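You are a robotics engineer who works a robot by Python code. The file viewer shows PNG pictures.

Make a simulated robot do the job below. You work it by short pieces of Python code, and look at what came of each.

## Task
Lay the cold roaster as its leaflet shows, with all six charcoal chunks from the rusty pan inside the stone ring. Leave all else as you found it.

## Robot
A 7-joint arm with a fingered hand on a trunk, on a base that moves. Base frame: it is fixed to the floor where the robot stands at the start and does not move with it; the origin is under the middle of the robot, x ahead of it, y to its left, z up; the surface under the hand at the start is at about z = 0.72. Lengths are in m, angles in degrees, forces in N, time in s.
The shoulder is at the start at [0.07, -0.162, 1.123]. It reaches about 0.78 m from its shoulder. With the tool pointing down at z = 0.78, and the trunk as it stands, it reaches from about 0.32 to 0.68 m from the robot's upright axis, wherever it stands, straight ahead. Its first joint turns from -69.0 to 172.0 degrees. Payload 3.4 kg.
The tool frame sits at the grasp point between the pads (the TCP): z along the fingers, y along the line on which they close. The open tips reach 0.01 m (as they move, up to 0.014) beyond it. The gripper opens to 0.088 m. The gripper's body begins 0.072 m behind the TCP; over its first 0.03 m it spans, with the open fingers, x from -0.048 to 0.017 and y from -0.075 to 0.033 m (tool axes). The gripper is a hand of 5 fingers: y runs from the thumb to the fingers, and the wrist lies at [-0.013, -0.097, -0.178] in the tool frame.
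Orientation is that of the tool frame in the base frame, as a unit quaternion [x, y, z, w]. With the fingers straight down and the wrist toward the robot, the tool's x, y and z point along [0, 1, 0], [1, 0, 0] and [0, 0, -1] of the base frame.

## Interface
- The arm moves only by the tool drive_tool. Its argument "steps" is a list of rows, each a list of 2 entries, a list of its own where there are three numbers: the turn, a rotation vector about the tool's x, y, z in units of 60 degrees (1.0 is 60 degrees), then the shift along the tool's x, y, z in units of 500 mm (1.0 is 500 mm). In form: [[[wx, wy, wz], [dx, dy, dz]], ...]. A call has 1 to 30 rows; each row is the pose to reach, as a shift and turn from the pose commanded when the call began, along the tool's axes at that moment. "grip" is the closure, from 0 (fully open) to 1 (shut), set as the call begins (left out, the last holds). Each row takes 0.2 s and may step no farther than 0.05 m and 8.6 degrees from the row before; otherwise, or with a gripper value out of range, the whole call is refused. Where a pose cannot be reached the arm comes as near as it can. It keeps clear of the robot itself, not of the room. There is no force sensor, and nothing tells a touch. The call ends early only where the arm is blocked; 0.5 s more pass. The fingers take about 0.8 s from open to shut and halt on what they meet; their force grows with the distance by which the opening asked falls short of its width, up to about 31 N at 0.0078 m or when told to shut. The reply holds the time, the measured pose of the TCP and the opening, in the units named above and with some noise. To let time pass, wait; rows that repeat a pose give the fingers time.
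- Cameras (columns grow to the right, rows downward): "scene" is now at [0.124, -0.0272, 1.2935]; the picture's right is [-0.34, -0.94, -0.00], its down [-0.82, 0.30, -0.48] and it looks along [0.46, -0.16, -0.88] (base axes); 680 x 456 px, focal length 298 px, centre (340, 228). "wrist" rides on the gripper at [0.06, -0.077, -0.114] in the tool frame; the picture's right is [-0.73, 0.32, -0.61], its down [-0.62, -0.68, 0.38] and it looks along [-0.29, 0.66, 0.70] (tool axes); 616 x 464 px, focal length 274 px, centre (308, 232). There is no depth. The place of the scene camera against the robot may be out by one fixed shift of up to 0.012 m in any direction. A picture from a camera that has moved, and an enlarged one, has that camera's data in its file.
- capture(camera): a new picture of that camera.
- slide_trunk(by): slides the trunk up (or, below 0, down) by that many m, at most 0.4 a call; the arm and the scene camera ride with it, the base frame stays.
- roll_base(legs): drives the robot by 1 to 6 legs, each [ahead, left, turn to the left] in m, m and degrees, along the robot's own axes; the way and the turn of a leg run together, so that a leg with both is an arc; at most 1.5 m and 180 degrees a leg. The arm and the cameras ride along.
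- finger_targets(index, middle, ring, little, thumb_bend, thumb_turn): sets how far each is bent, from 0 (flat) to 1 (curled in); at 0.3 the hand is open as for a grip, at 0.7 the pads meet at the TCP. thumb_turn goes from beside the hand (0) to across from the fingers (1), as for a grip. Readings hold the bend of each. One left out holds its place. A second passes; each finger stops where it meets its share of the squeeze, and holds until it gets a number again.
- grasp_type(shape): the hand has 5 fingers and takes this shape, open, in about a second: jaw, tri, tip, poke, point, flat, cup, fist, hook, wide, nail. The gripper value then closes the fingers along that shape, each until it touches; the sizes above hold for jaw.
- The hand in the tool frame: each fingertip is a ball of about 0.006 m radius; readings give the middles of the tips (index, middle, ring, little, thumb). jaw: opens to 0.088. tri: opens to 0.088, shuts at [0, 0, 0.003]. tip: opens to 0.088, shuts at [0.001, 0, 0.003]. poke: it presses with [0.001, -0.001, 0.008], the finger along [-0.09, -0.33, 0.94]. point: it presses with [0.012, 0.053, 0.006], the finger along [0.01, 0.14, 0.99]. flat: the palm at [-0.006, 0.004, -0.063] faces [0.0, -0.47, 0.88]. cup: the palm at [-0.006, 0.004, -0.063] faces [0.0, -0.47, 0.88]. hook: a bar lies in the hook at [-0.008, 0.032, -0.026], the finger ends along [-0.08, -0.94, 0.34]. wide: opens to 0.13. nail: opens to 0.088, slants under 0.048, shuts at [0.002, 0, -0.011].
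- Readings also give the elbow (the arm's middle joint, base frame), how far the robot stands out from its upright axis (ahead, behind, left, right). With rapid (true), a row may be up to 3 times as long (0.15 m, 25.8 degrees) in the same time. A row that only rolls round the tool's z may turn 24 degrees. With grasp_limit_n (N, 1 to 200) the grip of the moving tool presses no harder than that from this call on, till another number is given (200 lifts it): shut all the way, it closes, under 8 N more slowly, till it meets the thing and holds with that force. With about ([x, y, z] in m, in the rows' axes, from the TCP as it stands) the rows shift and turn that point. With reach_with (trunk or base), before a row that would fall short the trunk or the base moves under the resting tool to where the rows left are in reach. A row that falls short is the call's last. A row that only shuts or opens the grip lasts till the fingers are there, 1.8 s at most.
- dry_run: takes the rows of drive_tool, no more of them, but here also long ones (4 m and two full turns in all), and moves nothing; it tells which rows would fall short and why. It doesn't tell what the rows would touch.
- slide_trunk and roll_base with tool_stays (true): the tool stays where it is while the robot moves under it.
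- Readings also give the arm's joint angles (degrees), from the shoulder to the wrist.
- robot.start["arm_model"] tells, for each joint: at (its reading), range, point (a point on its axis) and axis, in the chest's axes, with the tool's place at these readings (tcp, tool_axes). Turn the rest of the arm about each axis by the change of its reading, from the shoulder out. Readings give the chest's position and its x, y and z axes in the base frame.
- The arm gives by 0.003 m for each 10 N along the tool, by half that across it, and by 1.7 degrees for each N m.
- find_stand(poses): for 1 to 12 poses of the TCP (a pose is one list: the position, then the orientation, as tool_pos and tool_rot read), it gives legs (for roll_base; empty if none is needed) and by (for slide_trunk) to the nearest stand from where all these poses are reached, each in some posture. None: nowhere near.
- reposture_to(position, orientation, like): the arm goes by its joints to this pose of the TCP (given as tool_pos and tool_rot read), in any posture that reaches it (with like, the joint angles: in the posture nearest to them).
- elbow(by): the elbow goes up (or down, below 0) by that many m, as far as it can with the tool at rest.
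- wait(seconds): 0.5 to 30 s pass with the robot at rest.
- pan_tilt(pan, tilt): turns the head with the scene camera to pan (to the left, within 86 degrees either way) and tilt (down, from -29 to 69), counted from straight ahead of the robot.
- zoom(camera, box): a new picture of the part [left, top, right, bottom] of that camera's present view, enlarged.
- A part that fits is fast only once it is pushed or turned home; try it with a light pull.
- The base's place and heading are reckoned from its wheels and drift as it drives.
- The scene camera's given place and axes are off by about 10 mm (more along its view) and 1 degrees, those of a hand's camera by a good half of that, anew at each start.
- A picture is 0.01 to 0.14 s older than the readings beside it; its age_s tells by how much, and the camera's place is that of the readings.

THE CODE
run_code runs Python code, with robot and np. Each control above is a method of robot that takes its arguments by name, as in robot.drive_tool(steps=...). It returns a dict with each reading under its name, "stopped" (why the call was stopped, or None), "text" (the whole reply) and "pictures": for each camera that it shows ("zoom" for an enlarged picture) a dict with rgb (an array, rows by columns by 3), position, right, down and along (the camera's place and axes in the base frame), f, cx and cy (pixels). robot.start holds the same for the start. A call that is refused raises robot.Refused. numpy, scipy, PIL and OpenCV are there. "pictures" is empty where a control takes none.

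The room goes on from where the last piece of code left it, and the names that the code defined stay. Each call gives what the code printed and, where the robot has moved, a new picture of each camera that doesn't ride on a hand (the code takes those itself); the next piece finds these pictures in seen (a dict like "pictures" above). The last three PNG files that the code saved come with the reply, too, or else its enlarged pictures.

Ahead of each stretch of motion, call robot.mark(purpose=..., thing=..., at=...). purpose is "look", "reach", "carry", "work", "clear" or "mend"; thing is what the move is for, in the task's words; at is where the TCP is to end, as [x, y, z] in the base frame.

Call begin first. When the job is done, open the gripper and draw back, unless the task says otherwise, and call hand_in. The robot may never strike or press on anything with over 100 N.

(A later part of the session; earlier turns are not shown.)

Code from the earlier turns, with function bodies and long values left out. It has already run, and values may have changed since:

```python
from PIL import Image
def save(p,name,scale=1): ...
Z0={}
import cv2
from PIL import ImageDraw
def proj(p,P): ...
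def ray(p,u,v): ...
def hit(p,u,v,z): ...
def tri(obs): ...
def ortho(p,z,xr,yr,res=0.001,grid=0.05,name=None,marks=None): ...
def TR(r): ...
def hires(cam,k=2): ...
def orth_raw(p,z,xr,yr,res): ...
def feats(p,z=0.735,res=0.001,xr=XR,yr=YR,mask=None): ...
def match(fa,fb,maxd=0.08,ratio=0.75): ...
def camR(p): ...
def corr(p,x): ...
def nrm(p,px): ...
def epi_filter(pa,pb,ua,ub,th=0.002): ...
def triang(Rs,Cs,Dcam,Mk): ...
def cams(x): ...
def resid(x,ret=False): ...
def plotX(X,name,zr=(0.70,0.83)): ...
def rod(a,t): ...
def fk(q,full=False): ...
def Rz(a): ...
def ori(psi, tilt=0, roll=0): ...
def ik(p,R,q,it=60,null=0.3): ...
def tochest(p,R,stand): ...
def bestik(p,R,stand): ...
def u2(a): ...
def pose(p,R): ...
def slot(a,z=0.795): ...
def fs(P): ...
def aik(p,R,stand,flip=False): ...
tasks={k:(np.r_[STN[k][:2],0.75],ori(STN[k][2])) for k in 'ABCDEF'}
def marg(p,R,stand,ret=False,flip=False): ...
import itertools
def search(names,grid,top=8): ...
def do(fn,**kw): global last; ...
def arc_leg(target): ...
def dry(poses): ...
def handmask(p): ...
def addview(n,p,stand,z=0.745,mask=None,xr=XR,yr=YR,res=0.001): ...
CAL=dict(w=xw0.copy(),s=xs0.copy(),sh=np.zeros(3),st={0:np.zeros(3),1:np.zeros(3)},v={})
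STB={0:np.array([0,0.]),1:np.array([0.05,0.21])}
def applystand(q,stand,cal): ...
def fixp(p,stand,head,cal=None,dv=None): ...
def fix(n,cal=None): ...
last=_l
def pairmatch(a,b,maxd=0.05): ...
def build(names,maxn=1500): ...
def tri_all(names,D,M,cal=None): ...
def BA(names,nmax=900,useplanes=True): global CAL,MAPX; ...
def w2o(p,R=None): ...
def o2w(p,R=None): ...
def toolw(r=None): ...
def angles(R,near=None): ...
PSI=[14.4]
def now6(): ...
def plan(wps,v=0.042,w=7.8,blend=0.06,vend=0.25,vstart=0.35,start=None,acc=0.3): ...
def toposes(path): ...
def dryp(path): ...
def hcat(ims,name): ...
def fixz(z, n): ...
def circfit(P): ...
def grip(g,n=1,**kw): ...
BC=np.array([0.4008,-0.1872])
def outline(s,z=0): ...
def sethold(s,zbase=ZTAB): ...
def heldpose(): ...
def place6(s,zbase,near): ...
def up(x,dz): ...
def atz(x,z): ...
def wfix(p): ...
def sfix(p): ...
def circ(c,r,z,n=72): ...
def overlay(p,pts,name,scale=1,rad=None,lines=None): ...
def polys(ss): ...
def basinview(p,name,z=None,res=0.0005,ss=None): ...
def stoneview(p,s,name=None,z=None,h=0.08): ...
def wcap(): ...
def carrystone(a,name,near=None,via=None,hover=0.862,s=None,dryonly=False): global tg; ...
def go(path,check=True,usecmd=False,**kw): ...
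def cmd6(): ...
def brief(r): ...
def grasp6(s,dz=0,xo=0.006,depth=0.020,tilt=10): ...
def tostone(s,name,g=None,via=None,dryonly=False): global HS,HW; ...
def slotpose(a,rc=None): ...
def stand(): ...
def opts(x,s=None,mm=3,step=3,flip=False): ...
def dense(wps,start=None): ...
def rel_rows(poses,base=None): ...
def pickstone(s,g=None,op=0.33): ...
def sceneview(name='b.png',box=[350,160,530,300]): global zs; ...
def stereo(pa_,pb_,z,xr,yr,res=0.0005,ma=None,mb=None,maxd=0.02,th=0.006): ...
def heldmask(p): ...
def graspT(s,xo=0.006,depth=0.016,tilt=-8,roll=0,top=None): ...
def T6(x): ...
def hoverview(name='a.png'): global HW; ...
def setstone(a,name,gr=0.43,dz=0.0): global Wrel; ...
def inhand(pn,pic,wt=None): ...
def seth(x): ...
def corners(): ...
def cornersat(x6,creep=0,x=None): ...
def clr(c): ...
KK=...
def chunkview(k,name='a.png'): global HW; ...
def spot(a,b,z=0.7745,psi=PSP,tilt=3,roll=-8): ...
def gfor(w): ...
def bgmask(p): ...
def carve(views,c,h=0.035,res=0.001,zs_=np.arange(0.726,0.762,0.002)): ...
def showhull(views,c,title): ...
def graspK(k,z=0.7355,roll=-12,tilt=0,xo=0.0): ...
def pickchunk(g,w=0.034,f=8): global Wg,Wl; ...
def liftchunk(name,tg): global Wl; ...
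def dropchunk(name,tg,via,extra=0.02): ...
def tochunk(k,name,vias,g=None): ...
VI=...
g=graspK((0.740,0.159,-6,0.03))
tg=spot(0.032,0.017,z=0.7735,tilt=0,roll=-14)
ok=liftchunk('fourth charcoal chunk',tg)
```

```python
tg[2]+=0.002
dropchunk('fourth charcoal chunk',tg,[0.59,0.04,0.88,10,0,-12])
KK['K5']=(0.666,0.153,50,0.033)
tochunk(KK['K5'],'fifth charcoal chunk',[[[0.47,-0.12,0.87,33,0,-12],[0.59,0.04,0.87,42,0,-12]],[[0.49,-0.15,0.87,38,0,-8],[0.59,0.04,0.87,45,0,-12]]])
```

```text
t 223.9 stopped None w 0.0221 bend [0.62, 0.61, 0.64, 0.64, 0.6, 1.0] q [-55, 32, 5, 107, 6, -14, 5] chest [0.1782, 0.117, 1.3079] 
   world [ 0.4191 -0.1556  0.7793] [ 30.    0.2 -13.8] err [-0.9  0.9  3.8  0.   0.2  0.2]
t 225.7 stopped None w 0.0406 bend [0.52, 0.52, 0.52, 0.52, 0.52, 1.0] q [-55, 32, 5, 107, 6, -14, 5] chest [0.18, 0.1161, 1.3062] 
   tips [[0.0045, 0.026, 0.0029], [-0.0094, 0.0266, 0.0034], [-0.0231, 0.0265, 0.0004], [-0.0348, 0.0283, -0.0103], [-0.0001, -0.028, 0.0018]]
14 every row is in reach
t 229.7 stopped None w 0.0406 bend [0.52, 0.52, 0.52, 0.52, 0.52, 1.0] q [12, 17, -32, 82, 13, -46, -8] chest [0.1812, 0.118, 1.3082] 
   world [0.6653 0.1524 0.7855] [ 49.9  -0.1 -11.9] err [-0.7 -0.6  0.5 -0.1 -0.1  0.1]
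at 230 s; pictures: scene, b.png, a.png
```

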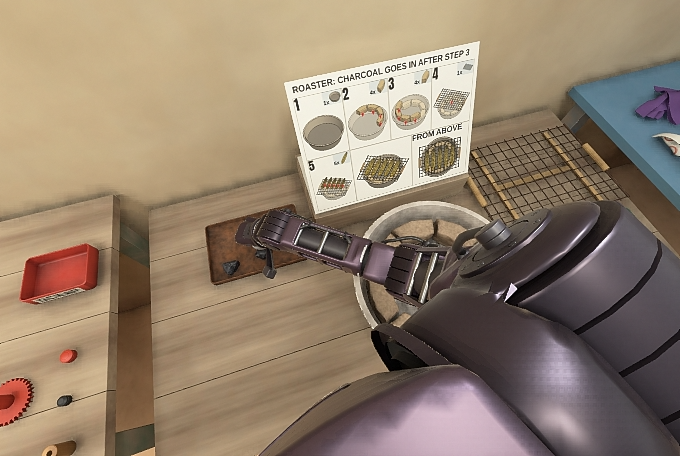

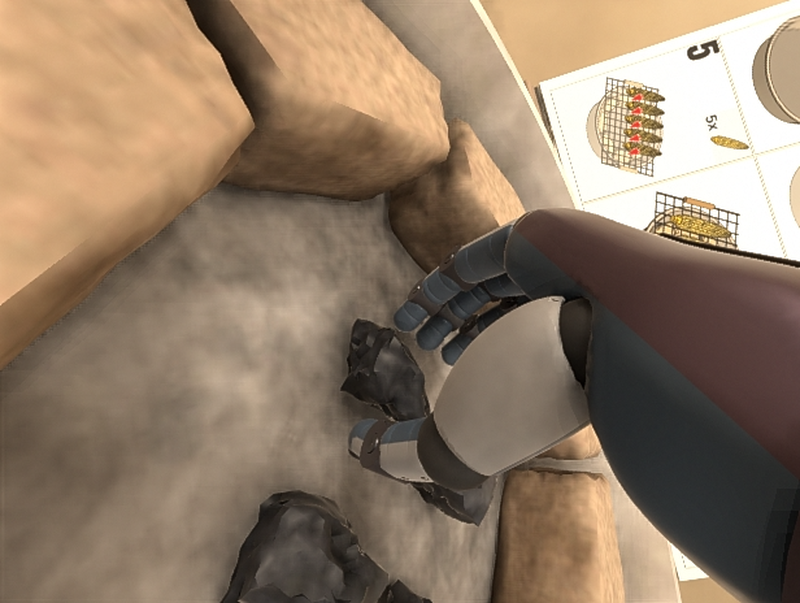

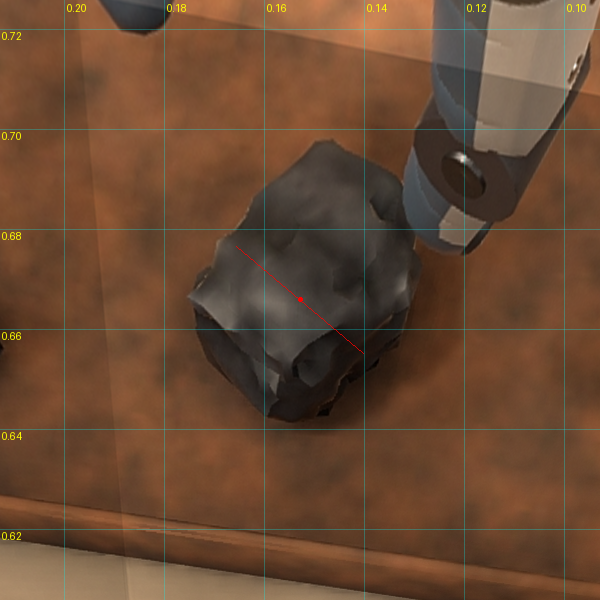

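```python
g=graspK((0.6655,0.152,52,0.035),z=0.7365);pickchunk(g,0.035)
tg=spot(-0.028,0.061,z=0.7745,psi=53,tilt=0,roll=-12)
ok=liftchunk('fifth charcoal chunk',tg);print(ok)
n=now6();print(dryp(plan([atz(n,0.84),[0.57,0.02,0.88,52,0,-12],atz(tg,0.875),tg],blend=[0.04,0.1,0.04])))
```

```text
t 231.4 stopped None w 0.0518 bend [0.46, 0.46, 0.45, 0.45, 0.47, 1.0] q [14, 15, -35, 67, 17, -34, -12] chest [0.1812, 0.1181, 1.3082] 
   world [0.667  0.1521 0.7356] [ 52.   -0.1 -11.9] err [ 1.5  0.1 -0.9  0.  -0.1  0.1]
t 233.1 stopped None w 0.0285 bend [0.57, 0.59, 0.63, 0.62, 0.56, 1.0] q [14, 15, -35, 67, 17, -34, -12] chest [0.1814, 0.1181, 1.3082] 
   tips [[0.0049, 0.0209, 0.0031], [-0.0087, 0.0179, 0.0026], [-0.0228, 0.0136, 0.0008], [-0.035, 0.0156, -0.0102], [-0.0001, -0.0218, 0.0019]]
t 234.7 stopped None w 0.0253 bend [0.58, 0.59, 0.64, 0.64, 0.56, 1.0] q [13, 18, -34, 81, 16, -45, -10] chest [0.1814, 0.1181, 1.3082] 
   world [0.6676 0.1518 0.7856] [ 52.   -0.1 -11.9] err [ 0.5 -0.4 -0.1  0.   0.   0. ]
True
every row is in reach
at 235 s; pictures: scene, c.png
```

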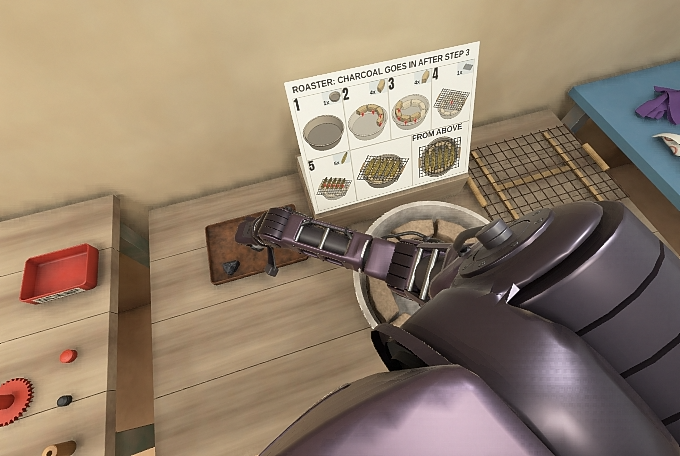

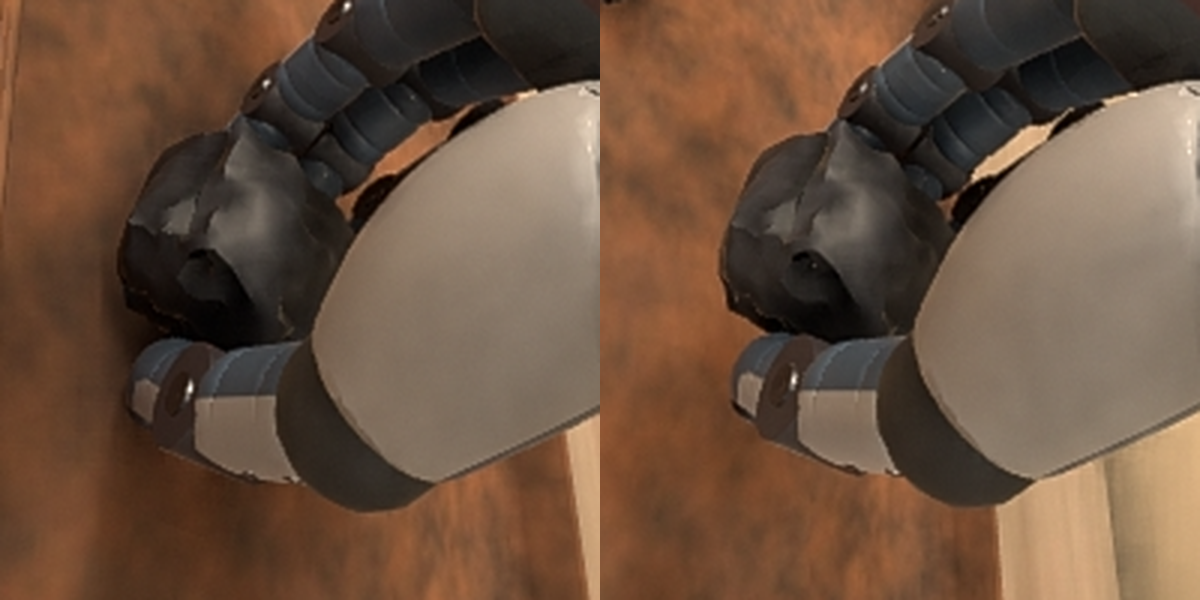

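```python
dropchunk('fifth charcoal chunk',tg,[0.57,0.02,0.88,52,0,-12],extra=0.025)
KK['K4']=(0.661,0.243,48,0.038)
tochunk(KK['K4'],'sixth charcoal chunk',[[[0.40,-0.11,0.875,52,0,-12],[0.55,0.07,0.87,50,0,-12]],[[0.44,-0.13,0.87,52,0,-10],[0.57,0.06,0.87,50,0,-12]],[[0.48,-0.15,0.87,55,0,-6],[0.59,0.04,0.87,50,0,-12]]])
```

```text
t 239.5 stopped None w 0.0249 bend [0.58, 0.59, 0.64, 0.64, 0.56, 1.0] q [-56, 10, 27, 103, 83, -40, -105] chest [0.1794, 0.1164, 1.3078] 
   world [ 0.3461 -0.1478  0.7751] [ 52.8   0.2 -11.9] err [ 0.1  0.6  0.6 -0.2  0.2  0.1]
t 240.8 stopped None w 0.0487 bend [0.48, 0.48, 0.48, 0.48, 0.48, 1.0] q [-56, 10, 27, 103, 83, -40, -105] chest [0.1794, 0.1164, 1.3078] 
   tips [[0.0054, 0.0301, 0.0035], [-0.0103, 0.0294, 0.0046], [-0.023, 0.0303, -0.0004], [-0.036, 0.0321, -0.0098], [-0.0007, -0.0311, 0.0036]]
17 every row is in reach
t 245.3 stopped None w 0.049 bend [0.48, 0.48, 0.48, 0.48, 0.47, 1.0] q [18, 6, -38, 72, 2, -47, 3] chest [0.1815, 0.1169, 1.3054] 
   world [0.6597 0.2446 0.7878] [ 48.1  -0.1 -11.8] err [-1.3  1.6  2.8  0.1 -0.1  0.2]
at 245 s; pictures: scene, b.png, a.png
```

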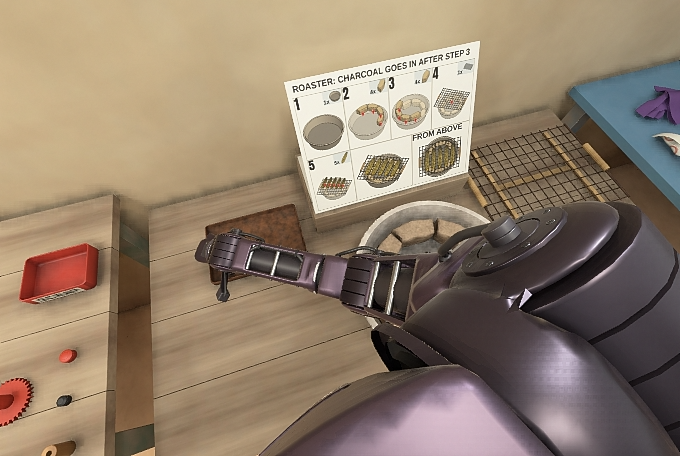

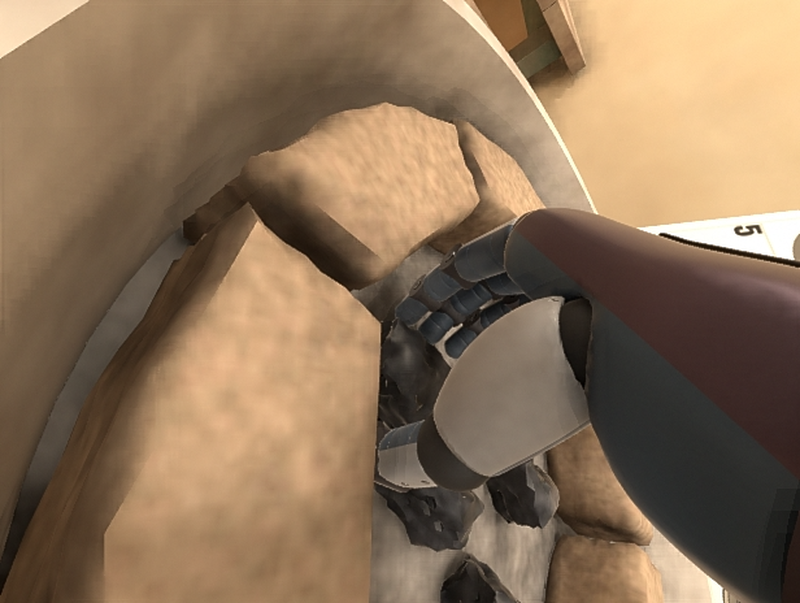

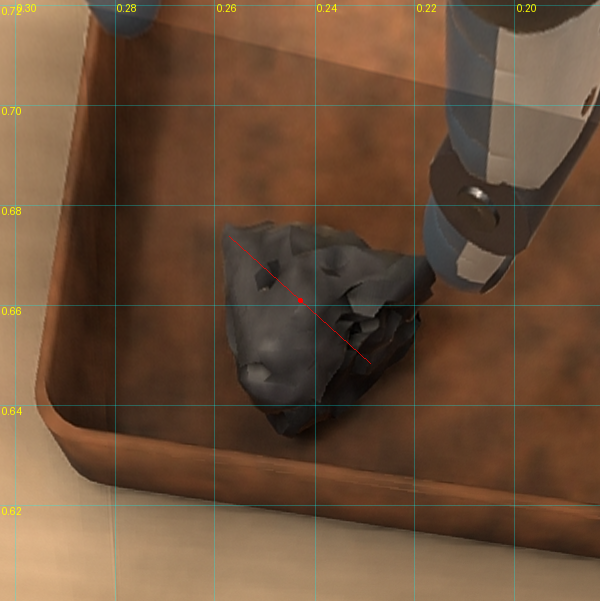

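```python
g=graspK((0.662,0.243,47,0.036),xo=0.002);pickchunk(g,0.032)
tg=spot(0.037,0.060,z=0.7745,psi=22,tilt=0,roll=-12)
ok=liftchunk('sixth charcoal chunk',tg);print(ok)
n=now6();print(dryp(plan([atz(n,0.84),[0.55,0.05,0.88,35,0,-12],atz(tg,0.875),tg],blend=[0.04,0.1,0.04])))
```

```text
t 247.7 stopped None w 0.0506 bend [0.47, 0.47, 0.47, 0.47, 0.46, 1.0] q [20, 1, -38, 55, -2, -34, 6] chest [0.181, 0.1169, 1.3054] 
   world [0.6616 0.2436 0.7354] [ 47.1   0.3 -12. ] err [ 1.1 -0.7 -0.1  0.1  0.3  0. ]
t 249.2 stopped None w 0.0295 bend [0.53, 0.58, 0.63, 0.63, 0.56, 1.0] q [20, 1, -38, 55, -2, -34, 6] chest [0.1811, 0.1169, 1.3054] 
   tips [[0.004, 0.0239, 0.0025], [-0.0102, 0.0187, 0.0034], [-0.0226, 0.0148, -0.0003], [-0.0352, 0.0165, -0.0099], [0.0002, -0.0215, 0.0021]]
t 250.4 stopped None w 0.0271 bend [0.55, 0.58, 0.63, 0.63, 0.57, 1.0] q [18, 5, -38, 71, 0, -47, 4] chest [0.1817, 0.117, 1.3054] 
   world [0.6635 0.2431 0.7842] [ 47.    0.2 -11.9] err [ 1.6 -0.5 -1.2 -0.1 -0.2  0. ]
True
every row is in reach
at 250 s; pictures: scene, c.png
```

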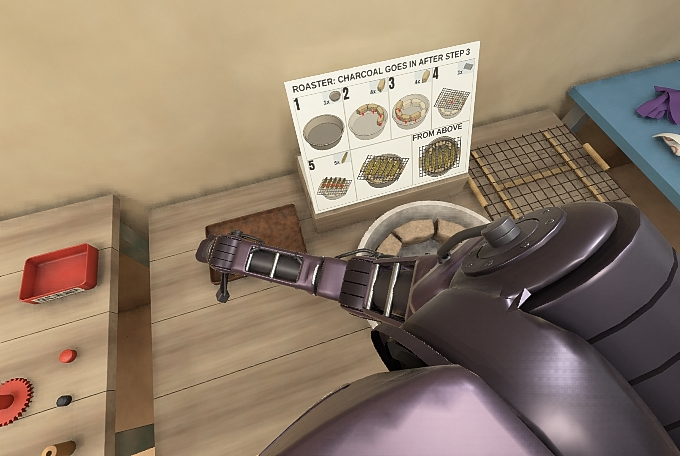

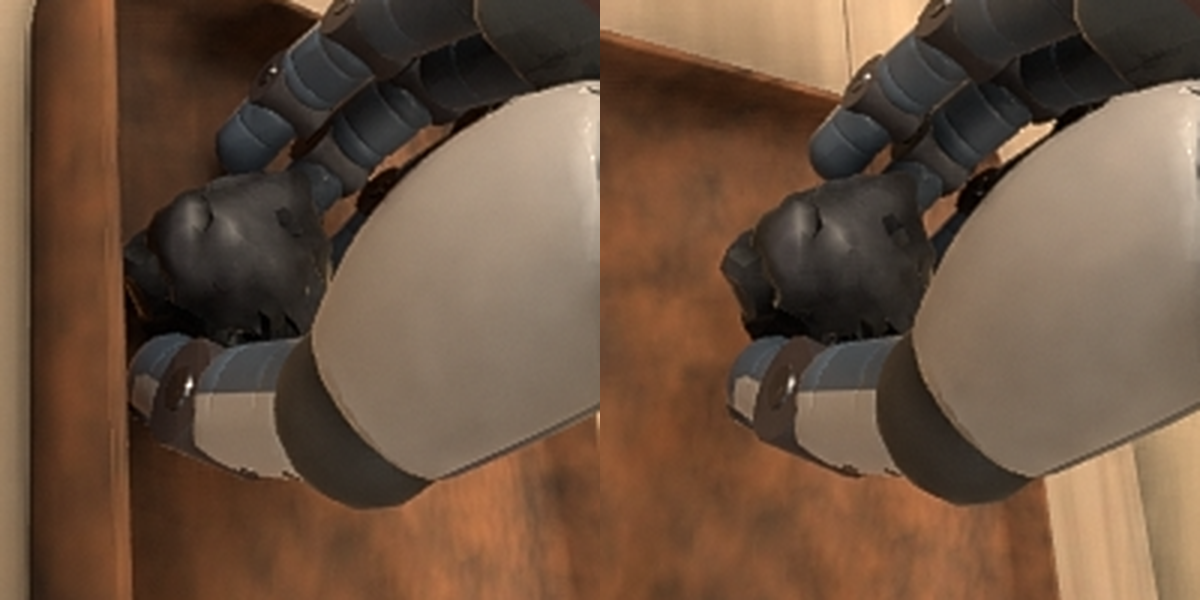

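```python
n=now6();r=go(plan([atz(n,0.84),[0.55,0.05,0.88,35,0,-12],atz(tg,0.875),atz(tg,0.84)],blend=[0.04,0.1,0.03],vstart=0.5))
HW=hires('wrist',2)
Rr=ori(*tg[3:]);mk=[[tg[:3]+Rr.apply(t)] for t in ([0.005,0.03,0],[-0.009,0.03,0],[-0.023,0.03,0],[-0.036,0.03,-0.01],[0,-0.03,0])]+[circ(tg[:2],0.021,0)]
ortho(wfix(HW),0.778,(BC[0]-0.13,BC[0]+0.13),(BC[1]-0.13,BC[1]+0.13),0.0003,grid=0.05,name='a.png',marks=mk);save(HW,'b.png')
```

```text
t 254.3 stopped None w 0.0269 bend [0.56, 0.58, 0.63, 0.63, 0.56, 1.0] q [-64, 29, 5, 127, -11, -30, 26] chest [0.1791, 0.1165, 1.3065] 
   world [ 0.3997 -0.1154  0.8395] [ 22.1   0.  -12.1] err [-3.2  1.4 -0.5  0.1  0.  -0.1]
at 254 s; pictures: scene, a.png, b.png
```

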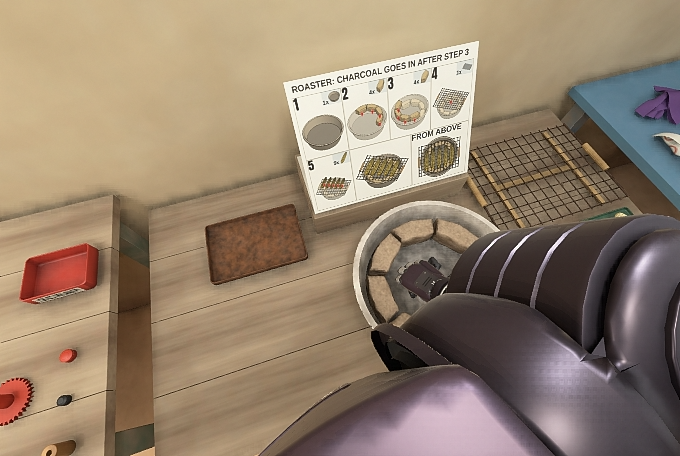

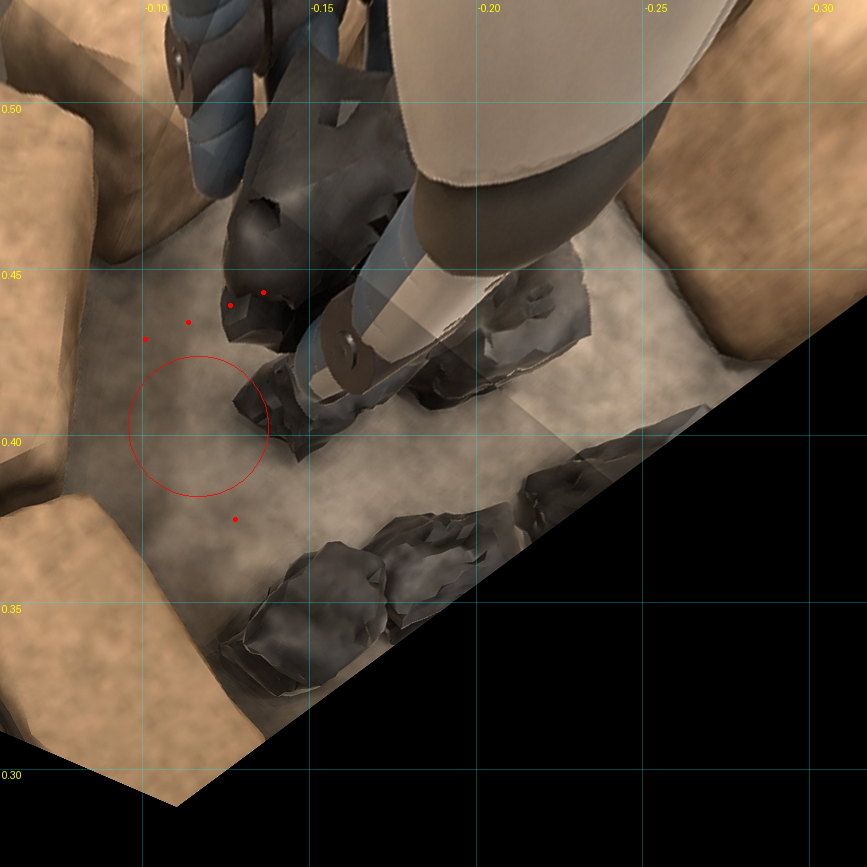

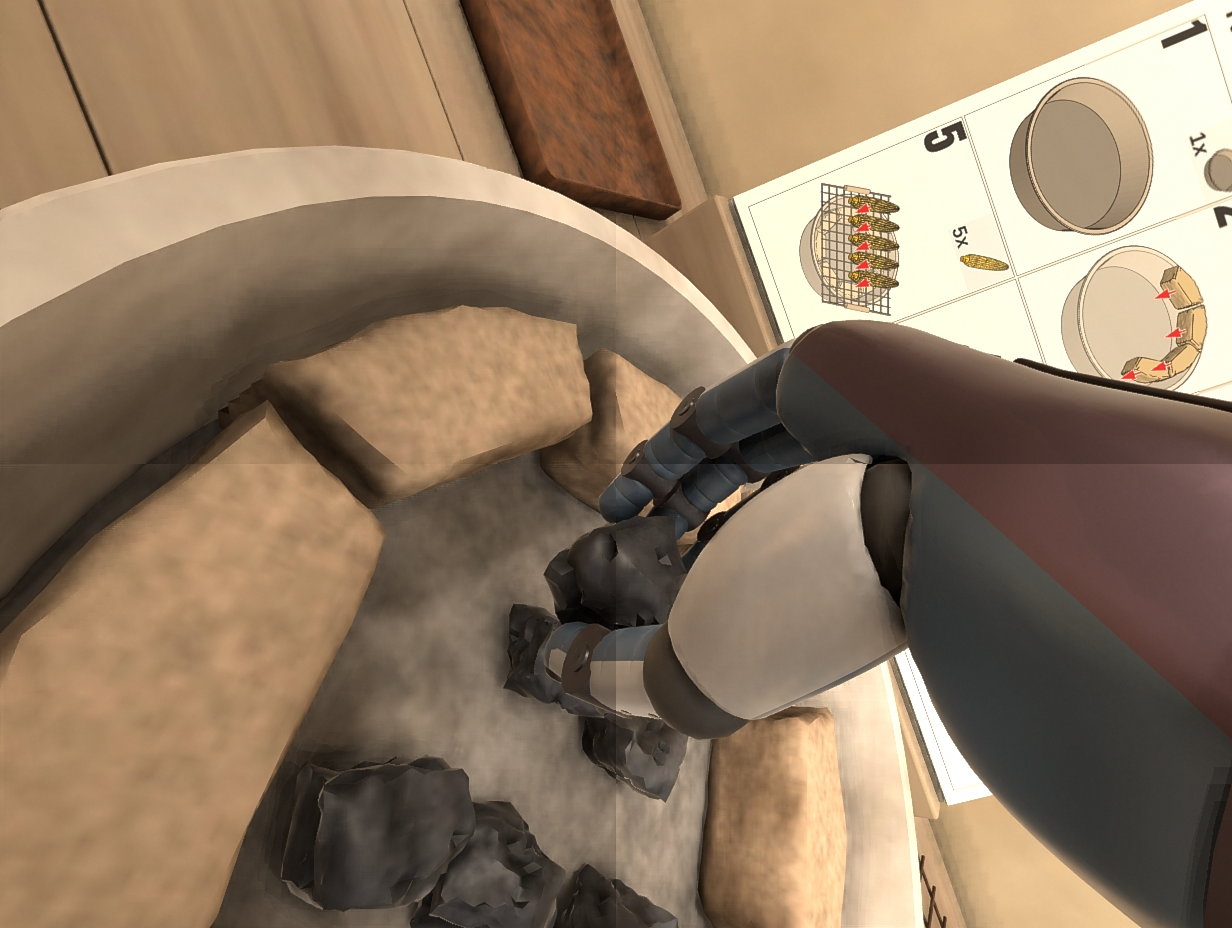

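```python
tg=np.array([0.391,-0.1125,0.781,10,0,-18])
robot.mark(purpose='carry',thing='sixth charcoal chunk',at=[float(v) for v in tg[:3]])
r=go(plan([up(tg,0.03),tg],v=0.02,blend=0.015,vend=0.12))
robot.mark(purpose='clear',thing='sixth charcoal chunk',at=[float(v) for v in atz(tg,0.87)[:3]])
grip(gfor(0.049));save(wcap(),'b.png',1.3)
# grate geometry from the standing cameras
zg=robot.zoom(camera='scene',box=[460,115,640,235])['pictures']['zoom'];ZG2=sfix(zg);ZG0=fixz(Z0['grate'],'S0');SG1=fix('S1')
ortho(ZG0,0.745,(0.33,0.73),(-0.88,-0.40),0.0004,name='a.png');ortho(ZG2,0.745,(0.33,0.73),(-0.88,-0.40),0.0004,name='c.png')
```

```text
t 256.2 stopped None w 0.0269 bend [0.56, 0.58, 0.63, 0.63, 0.56, 1.0] q [-54, 9, 6, 115, -26, -29, 26] chest [0.179, 0.117, 1.3065] 
   world [ 0.3914 -0.1121  0.7814] [  9.7   0.  -18.1] err [ 0.4  0.4  0.4 -0.3  0.  -0.1]
t 257.6 stopped None w 0.048 bend [0.48, 0.48, 0.49, 0.48, 0.48, 1.0] q [-54, 9, 6, 115, -26, -29, 26] chest [0.1789, 0.117, 1.3065] 
   tips [[0.0048, 0.0302, 0.0034], [-0.0097, 0.0296, 0.0043], [-0.0233, 0.0301, 0.0002], [-0.0351, 0.0312, -0.0092], [0.0001, -0.0304, 0.0032]]
at 258 s; pictures: scene, b.png, a.png, c.png
```

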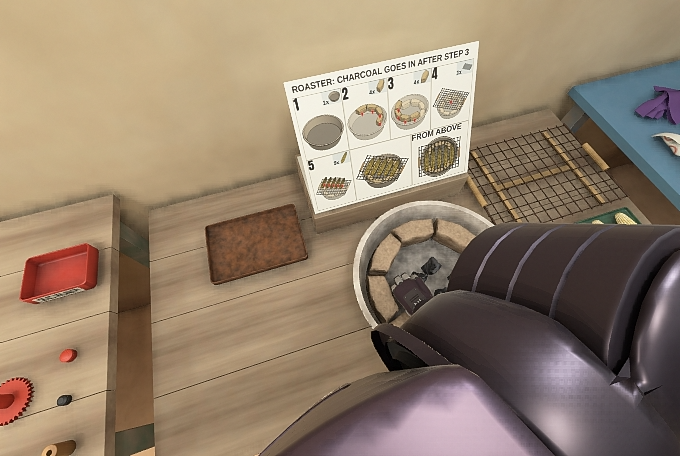

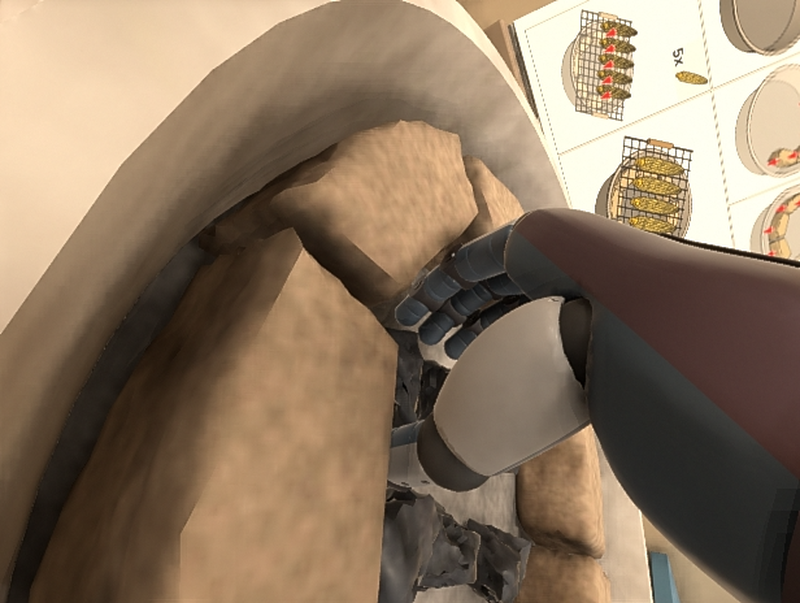

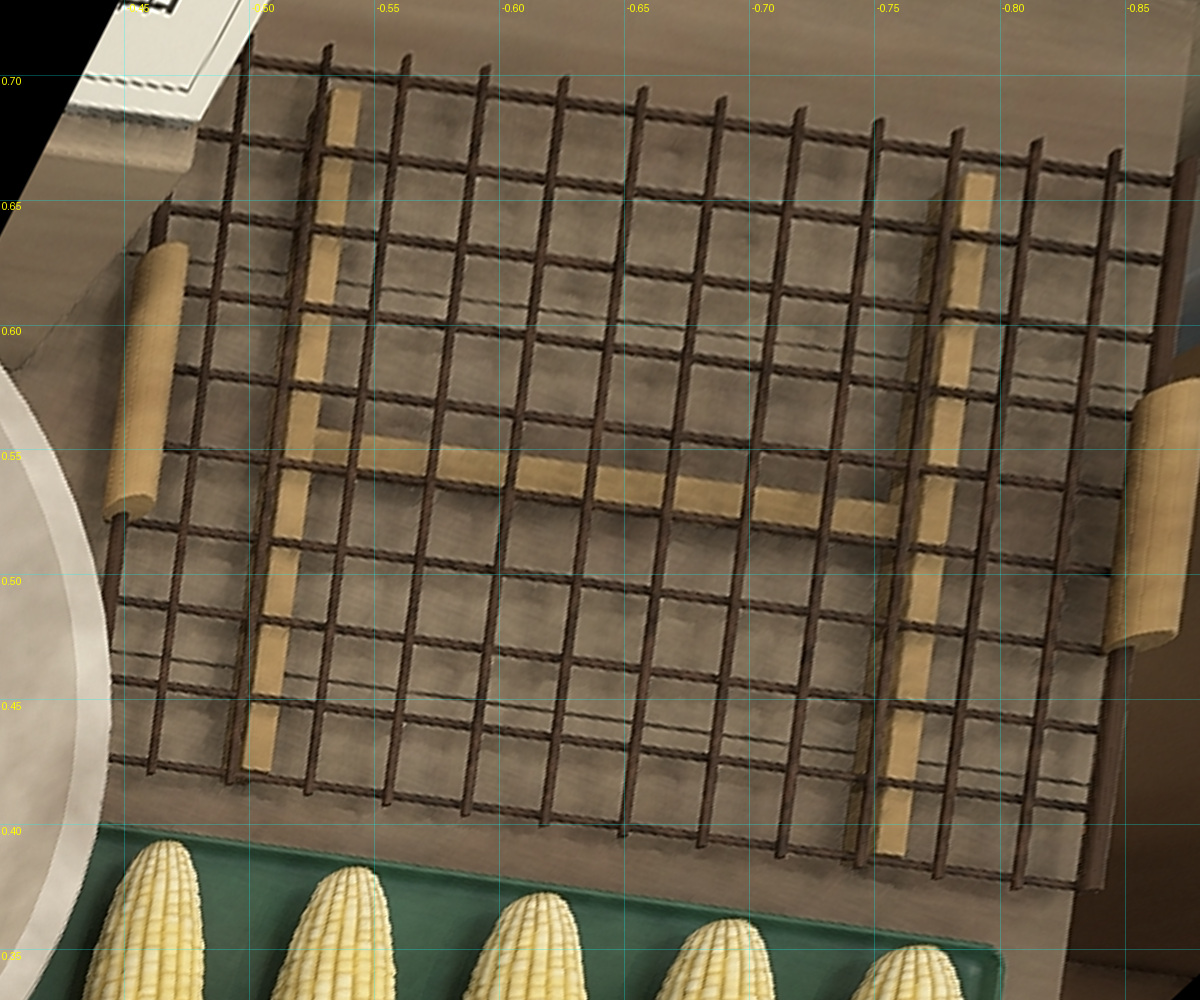

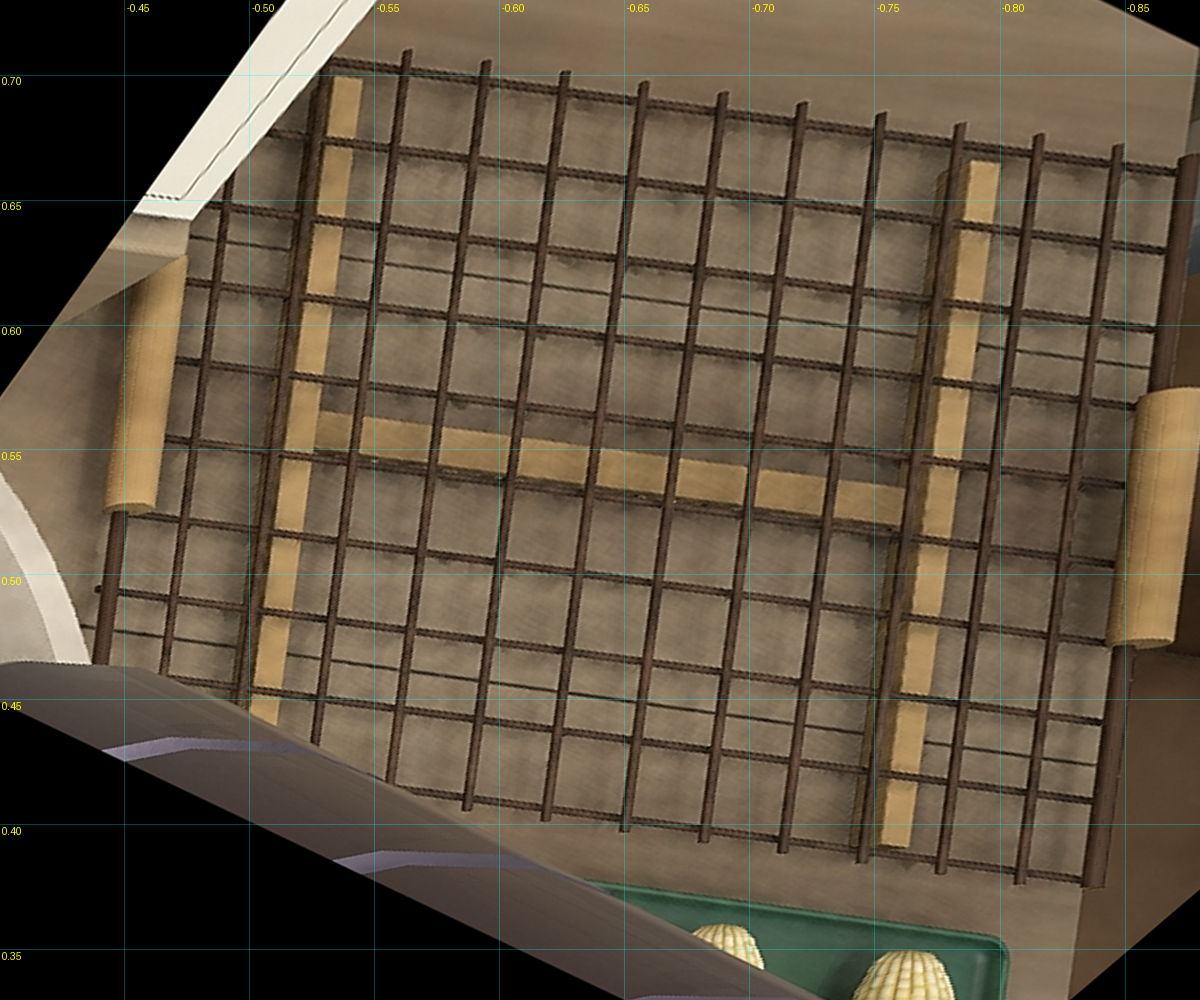

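```python
ortho(fix('S1'),0.75,(0.12,0.44),(-0.84,-0.38),0.0004,name='a.png')
def cob_t(c,psi,z): return (np.r_[c,z],ori(psi))
GC=np.array([0.548,-0.653])
for psi in (-7,83):
    tasks['g%d'%psi]=(np.r_[GC,0.74],ori(psi));tasks['gu%d'%psi]=(np.r_[GC,0.87],ori(psi));tasks['gp%d'%psi]=(np.r_[BC,0.83],ori(psi));tasks['gpu%d'%psi]=(np.r_[BC,0.87],ori(psi))
tasks.update(cL=cob_t((0.30,-0.455),82,0.75),cR=cob_t((0.26,-0.76),82,0.75),cLu=cob_t((0.30,-0.455),82,0.9),cRu=cob_t((0.26,-0.76),82,0.9),dL=cob_t((0.41,-0.06),82,0.86),dR=cob_t((0.37,-0.315),82,0.86),dLu=cob_t((0.41,-0.06),82,0.93),dRu=cob_t((0.37,-0.315),82,0.93))
grid=[s for s in itertools.product([-0.15,-0.1,-0.05,0,0.05],[-0.45,-0.4,-0.35,-0.3,-0.25,-0.2],[-30,-15,0,15],[1.2,1.25,1.3])]
search(['g-7','cR','dL','gpu-7','cLu','dRu','gu-7','gp-7','cRu','dLu'],grid,10)
search(['g83','cR','dL','gpu83','cLu','dRu','gu83','gp83','cRu','dLu'],grid,6)
```

```text
['g-7', 'cR', 'dL', 'gpu-7', 'cLu', 'dRu', 'gu-7', 'gp-7', 'cRu', 'dLu']
(0, -0.3, 0, 1.25) [32. 17. 17.  8. 15. 23. 48.  9.  9. 19.]
(0, -0.25, -15, 1.2) [13.  5. 10.  7. 21. 29. 46.  7.  5. 11.]
(-0.05, -0.3, 0, 1.2) [23. 16. 15. 13. 19. 31. 45. 12.  5. 17.]
(0.05, -0.3, 0, 1.3) [32. 11. 18.  5. 15. 19. 51.  8. 11. 20.]
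(0, -0.35, 0, 1.25) [48. 27.  6.  4. 13. 26. 43.  5.  9.  9.]
(-0.05, -0.35, 0, 1.2) [39. 25.  3.  7. 17. 34. 42.  8.  8.  6.]
(0.05, -0.25, -15, 1.2) [50. 12. 13.  2. 12. 17. 45.  2.  4. 13.]
(0.05, -0.25, -15, 1.25) [22.  2. 13.  2. 17. 21. 49.  6. 10. 13.]
(0, -0.35, 0, 1.3) [15. 24.  2.  5. 20. 32. 47.  6. 26.  7.]
(0.05, -0.35, 0, 1.3) [48. 27.  7.  2. 12. 22. 44.  5. 12. 10.]
['g83', 'cR', 'dL', 'gpu83', 'cLu', 'dRu', 'gu83', 'gp83', 'cRu', 'dLu']
at 258 s; pictures: a.png
```

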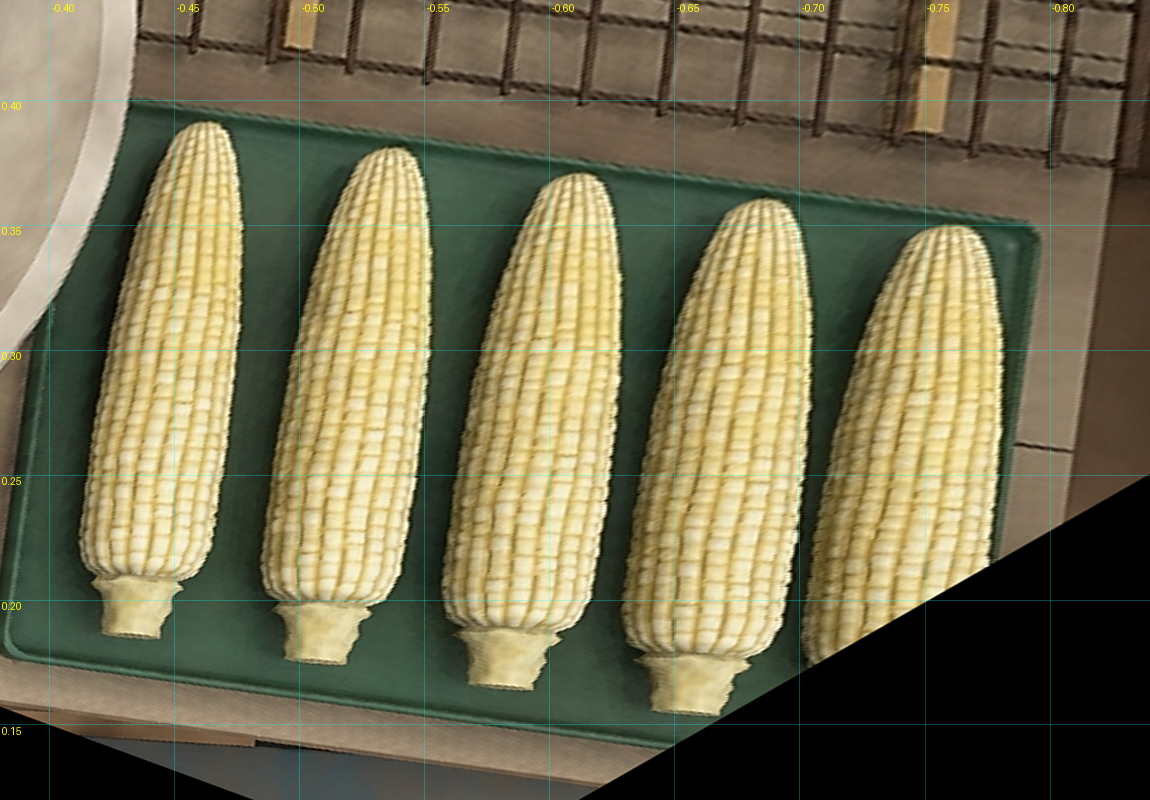

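```python
for nm,c,z in (('g',GC,0.742),('gu',GC,0.87),('gp',BC,0.83),('gpu',BC,0.86)): tasks[nm]=(np.r_[c,z],ori(-7.5,6,5))
tasks.update(cL=cob_t((0.283,-0.447),82,0.75),cR=cob_t((0.242,-0.743),82,0.75),cLu=cob_t((0.283,-0.447),82,0.89),cRu=cob_t((0.242,-0.743),82,0.86))
grid=[s for s in itertools.product([-0.06,-0.03,0,0.03,0.06],[-0.36,-0.33,-0.3,-0.27,-0.24],[-10,0,10,20],[1.22,1.25,1.28,1.31])]
search(['g','cR','dL','gpu','cLu','dRu','gu','gp','cRu','dLu'],grid,10)
for k in ['g','gu','gpu','gp','cR','cRu','cL','cLu','dL','dLu','dR','dRu']:
    m,q=marg(*tasks[k],(0,-0.3,5,1.26),True);print(k,round(m),q.round() if q is not None else None)
# leaflet top view, rectified
zl=robot.zoom(camera='scene',box=[410,128,470,184])['pictures']['zoom'];save(zl,'b.png',1.5)
```

```text
['g', 'cR', 'dL', 'gpu', 'cLu', 'dRu', 'gu', 'gp', 'cRu', 'dLu']
(0.06, -0.3, 0, 1.31) [30. 20. 18. 12. 15. 19. 58. 15. 19. 20.]
(0.03, -0.3, 0, 1.31) [13. 16. 16. 11. 18. 25. 60. 14. 24. 19.]
(0.06, -0.27, 0, 1.28) [39. 15. 25. 11. 11. 14. 57. 14. 12. 26.]
(0.03, -0.3, 10, 1.31) [22. 12. 28. 12. 16. 19. 61. 15. 11. 31.]
(0.03, -0.27, 0, 1.28) [22. 14. 24. 11. 15. 20. 61. 14. 19. 26.]
(-0.06, -0.36, 10, 1.25) [27. 28. 12. 11. 17. 33. 53. 11. 14. 17.]
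(0.06, -0.27, -10, 1.28) [26. 17. 14. 11. 14. 20. 58. 14. 21. 15.]
(0, -0.33, 10, 1.31) [16. 22. 21. 11. 18. 26. 59. 13. 15. 25.]
(0.03, -0.33, 10, 1.31) [34. 23. 22. 10. 14. 20. 56. 13. 11. 25.]
(-0.06, -0.3, 0, 1.22) [10. 19. 13. 12. 21. 35. 54. 12. 19. 16.]
g 34 [ 44.  50. -92.  52.  -8.  -6. 112.]
gu 58 [ 54.  69. -88.  83.  35. -23.  68.]
gpu 7 [ -4. -16. -35. 103. -42. -73.  43.]
gp 10 [ -2. -12. -37.  98. -40. -71.  50.]
cR 21 [  -7.   69.  -43.   54.  143.  -60. -139.]
cRu 10 [ -54.   67.   26.   81.  119.  -71. -116.]
cL 40 [  40.   62. -104.  104.   73.  -11.  -41.]
cLu 13 [  79.   76. -129.  131.   65.  -21.  -20.]
dL 23 [ 57.   0. -89.  73.  60. -44.  -3.]
dLu 26 [ 66.   3. -90.  83.  63. -49.   5.]
dR 31 [  72.   45. -116.  113.   56.  -25.    5.]
dRu 21 [  90.   45. -125.  123.   60.  -25.   13.]
at 258 s; pictures: b.png
```

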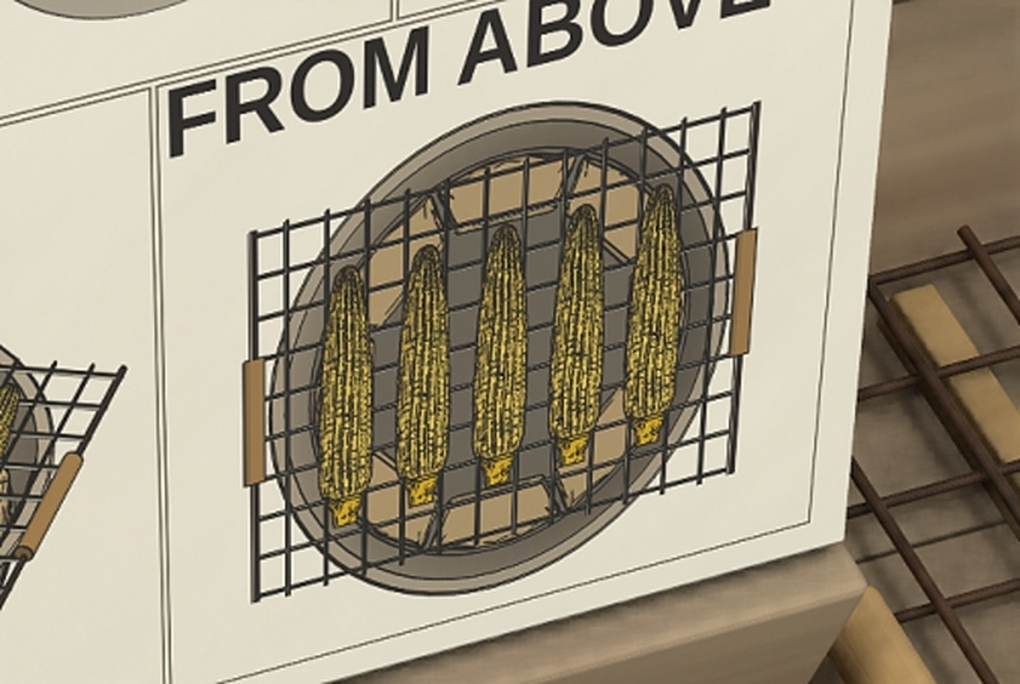

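```python
for nm,c,z in (('g',GC,0.742),('gu',GC,0.87),('gp',BC,0.83),('gpu',BC,0.865)): tasks[nm]=(np.r_[c,z],ori(-7.5,3,3))
grid=[s for s in itertools.product([-0.03,0.02,0.07],[-0.25,-0.2,-0.15,-0.1],[-20,-10,0,10,20],[1.2,1.25,1.3,1.35])]
search(['g','gpu','gu','gp'],grid,10)
grid=[s for s in itertools.product([-0.12,-0.08,-0.04,0,0.04],[-0.42,-0.38,-0.34,-0.3],[-10,0,10,20],[1.22,1.26,1.3,1.34])]
search(['cR','dL','cLu','dRu','cRu','dLu'],grid,10)
src=np.float32([[253,232],[757,102],[733,472],[256,600]])/1.5
dst=np.float32([[-0.20475,-0.145],[0.20475,-0.145],[0.20475,0.145],[-0.20475,0.145]])*2000+[460,420]
Hm=cv2.getPerspectiveTransform(src,np.float32(dst));im=Image.fromarray(cv2.warpPerspective(zl['rgb'],Hm,(920,840),flags=cv2.INTER_CUBIC));d=ImageDraw.Draw(im)
for k in range(-2,3): d.line([(460+126*k,0),(460+126*k,840)],fill=(255,0,0))
for k in (-0.1,0,0.1): d.line([(0,420+2000*k),(920,420+2000*k)],fill=(255,0,0))
im.save('a.png')
```

```text
['g', 'gpu', 'gu', 'gp']
(0.07, -0.25, 20, 1.3) [33. 12. 35. 15.]
(0.07, -0.25, 0, 1.3) [23. 12. 62. 15.]
(0.07, -0.25, 10, 1.3) [31. 11. 59. 15.]
(0.07, -0.25, -10, 1.3) [11. 11. 58. 15.]
(-0.03, -0.25, 0, 1.2) [21. 10. 51. 10.]
(0.07, -0.2, 10, 1.25) [37.  8. 60. 13.]
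(0.02, -0.25, 20, 1.3) [ 8. 10. 65. 15.]
(0.07, -0.2, -10, 1.25) [20.  8. 57. 12.]
(0.07, -0.2, 0, 1.25) [31.  7. 63. 12.]
(0.02, -0.2, -10, 1.2) [16.  8. 52.  7.]
['cR', 'dL', 'cLu', 'dRu', 'cRu', 'dLu']
(-0.04, -0.3, 0, 1.22) [21. 15. 16. 30. 17. 18.]
(0.04, -0.3, 0, 1.3) [20. 17. 15. 21. 22. 20.]
(-0.04, -0.34, 10, 1.3) [22. 15. 22. 34. 20. 21.]
(0.04, -0.34, 10, 1.34) [19. 18. 18. 24. 15. 23.]
(0, -0.3, 0, 1.26) [21. 17. 15. 25. 18. 19.]
(0, -0.3, 0, 1.3) [14. 14. 21. 30. 23. 18.]
(0, -0.34, 10, 1.3) [25. 19. 16. 25. 13. 23.]
(-0.04, -0.3, 0, 1.26) [18. 13. 22. 34. 21. 17.]
(-0.08, -0.34, 10, 1.26) [22. 13. 23. 38. 18. 19.]
(-0.12, -0.34, 20, 1.26) [16. 14. 27. 41. 12. 31.]
at 258 s; pictures: a.png
```

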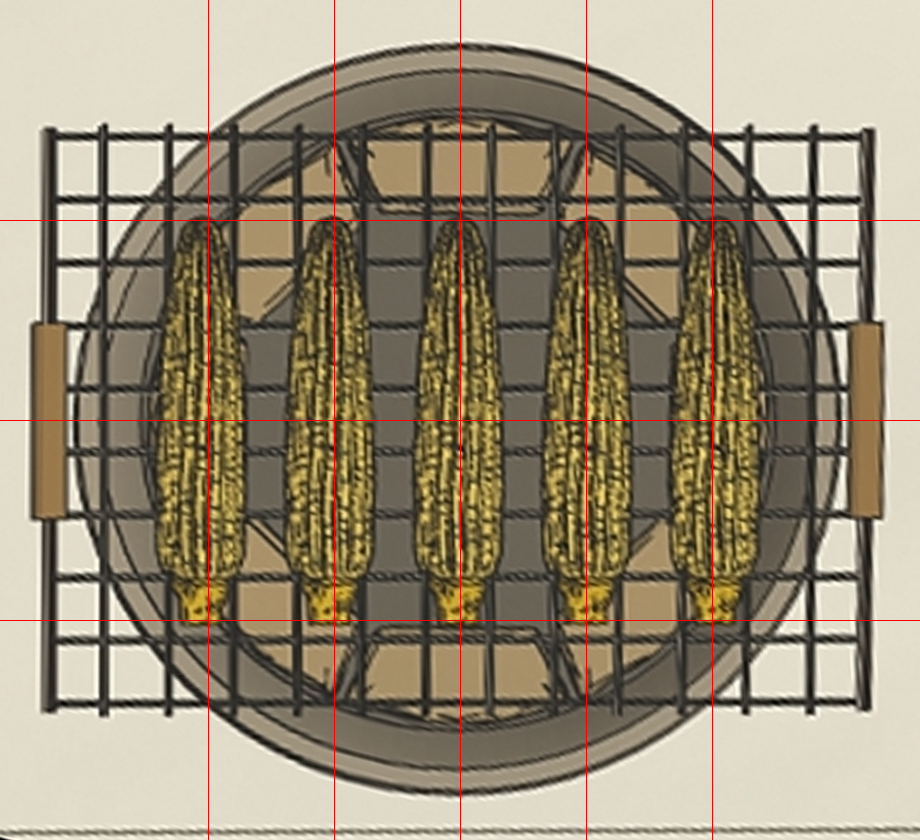

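```python
n=cmd6()
pa=plan([atz(n,0.83),[0.47,-0.115,0.88,5,0,-8],[0.577,-0.08,0.905,0,3,0]],blend=[0.02,0.06],start=n)
print(len(pa),dryp(pa))
robot.mark(purpose='reach',thing='grate',at=[0.548,-0.653,0.742])
go(pa,usecmd=True)
do('roll_base',legs=[arc_leg((0.05,-0.26,8))]);print(last['robot x, y, heading'],last['tool_pos'],last['elbow'])
CUR=3;STB[3]=np.array(last['robot x, y, heading'][:2]);CAL['st'][3]=CAL['st'][2].copy();PSI[0]=-7
do('pan_tilt',pan=-20,tilt=62)
HW=hires('wrist',2);HS=hires('scene',2);save(HW,'a.png');save(HS,'b.png')
```

```text
9 every row is in reach
t 259.9 stopped None w 0.0477 bend [0.48, 0.48, 0.49, 0.48, 0.48, 1.0] q [-28, 31, 8, 129, 11, -65, 32] chest [0.1801, 0.1171, 1.3047] 
   world [ 0.5774 -0.0798  0.9069] [-0.4  3.  -0.1] err [ 0.4  0.2  1.9 -0.4  0.  -0.1]
t 262.2 stopped None w 0.0477 bend [0.48, 0.48, 0.49, 0.48, 0.48, 1.0] q [-28, 30, 8, 129, 11, -65, 32] chest [0.0494, -0.2728, 1.3052] 
[0.0506, -0.2668, 8.2] [0.4219, -0.5134, 0.9052] [0.0709, -0.5858, 1.0568]
t 263.4 stopped None w 0.0477 bend [0.48, 0.48, 0.49, 0.48, 0.48, 1.0] q [-28, 30, 8, 129, 11, -65, 32] chest [0.0509, -0.2683, 1.3053]
at 263 s; pictures: scene, a.png, b.png
```

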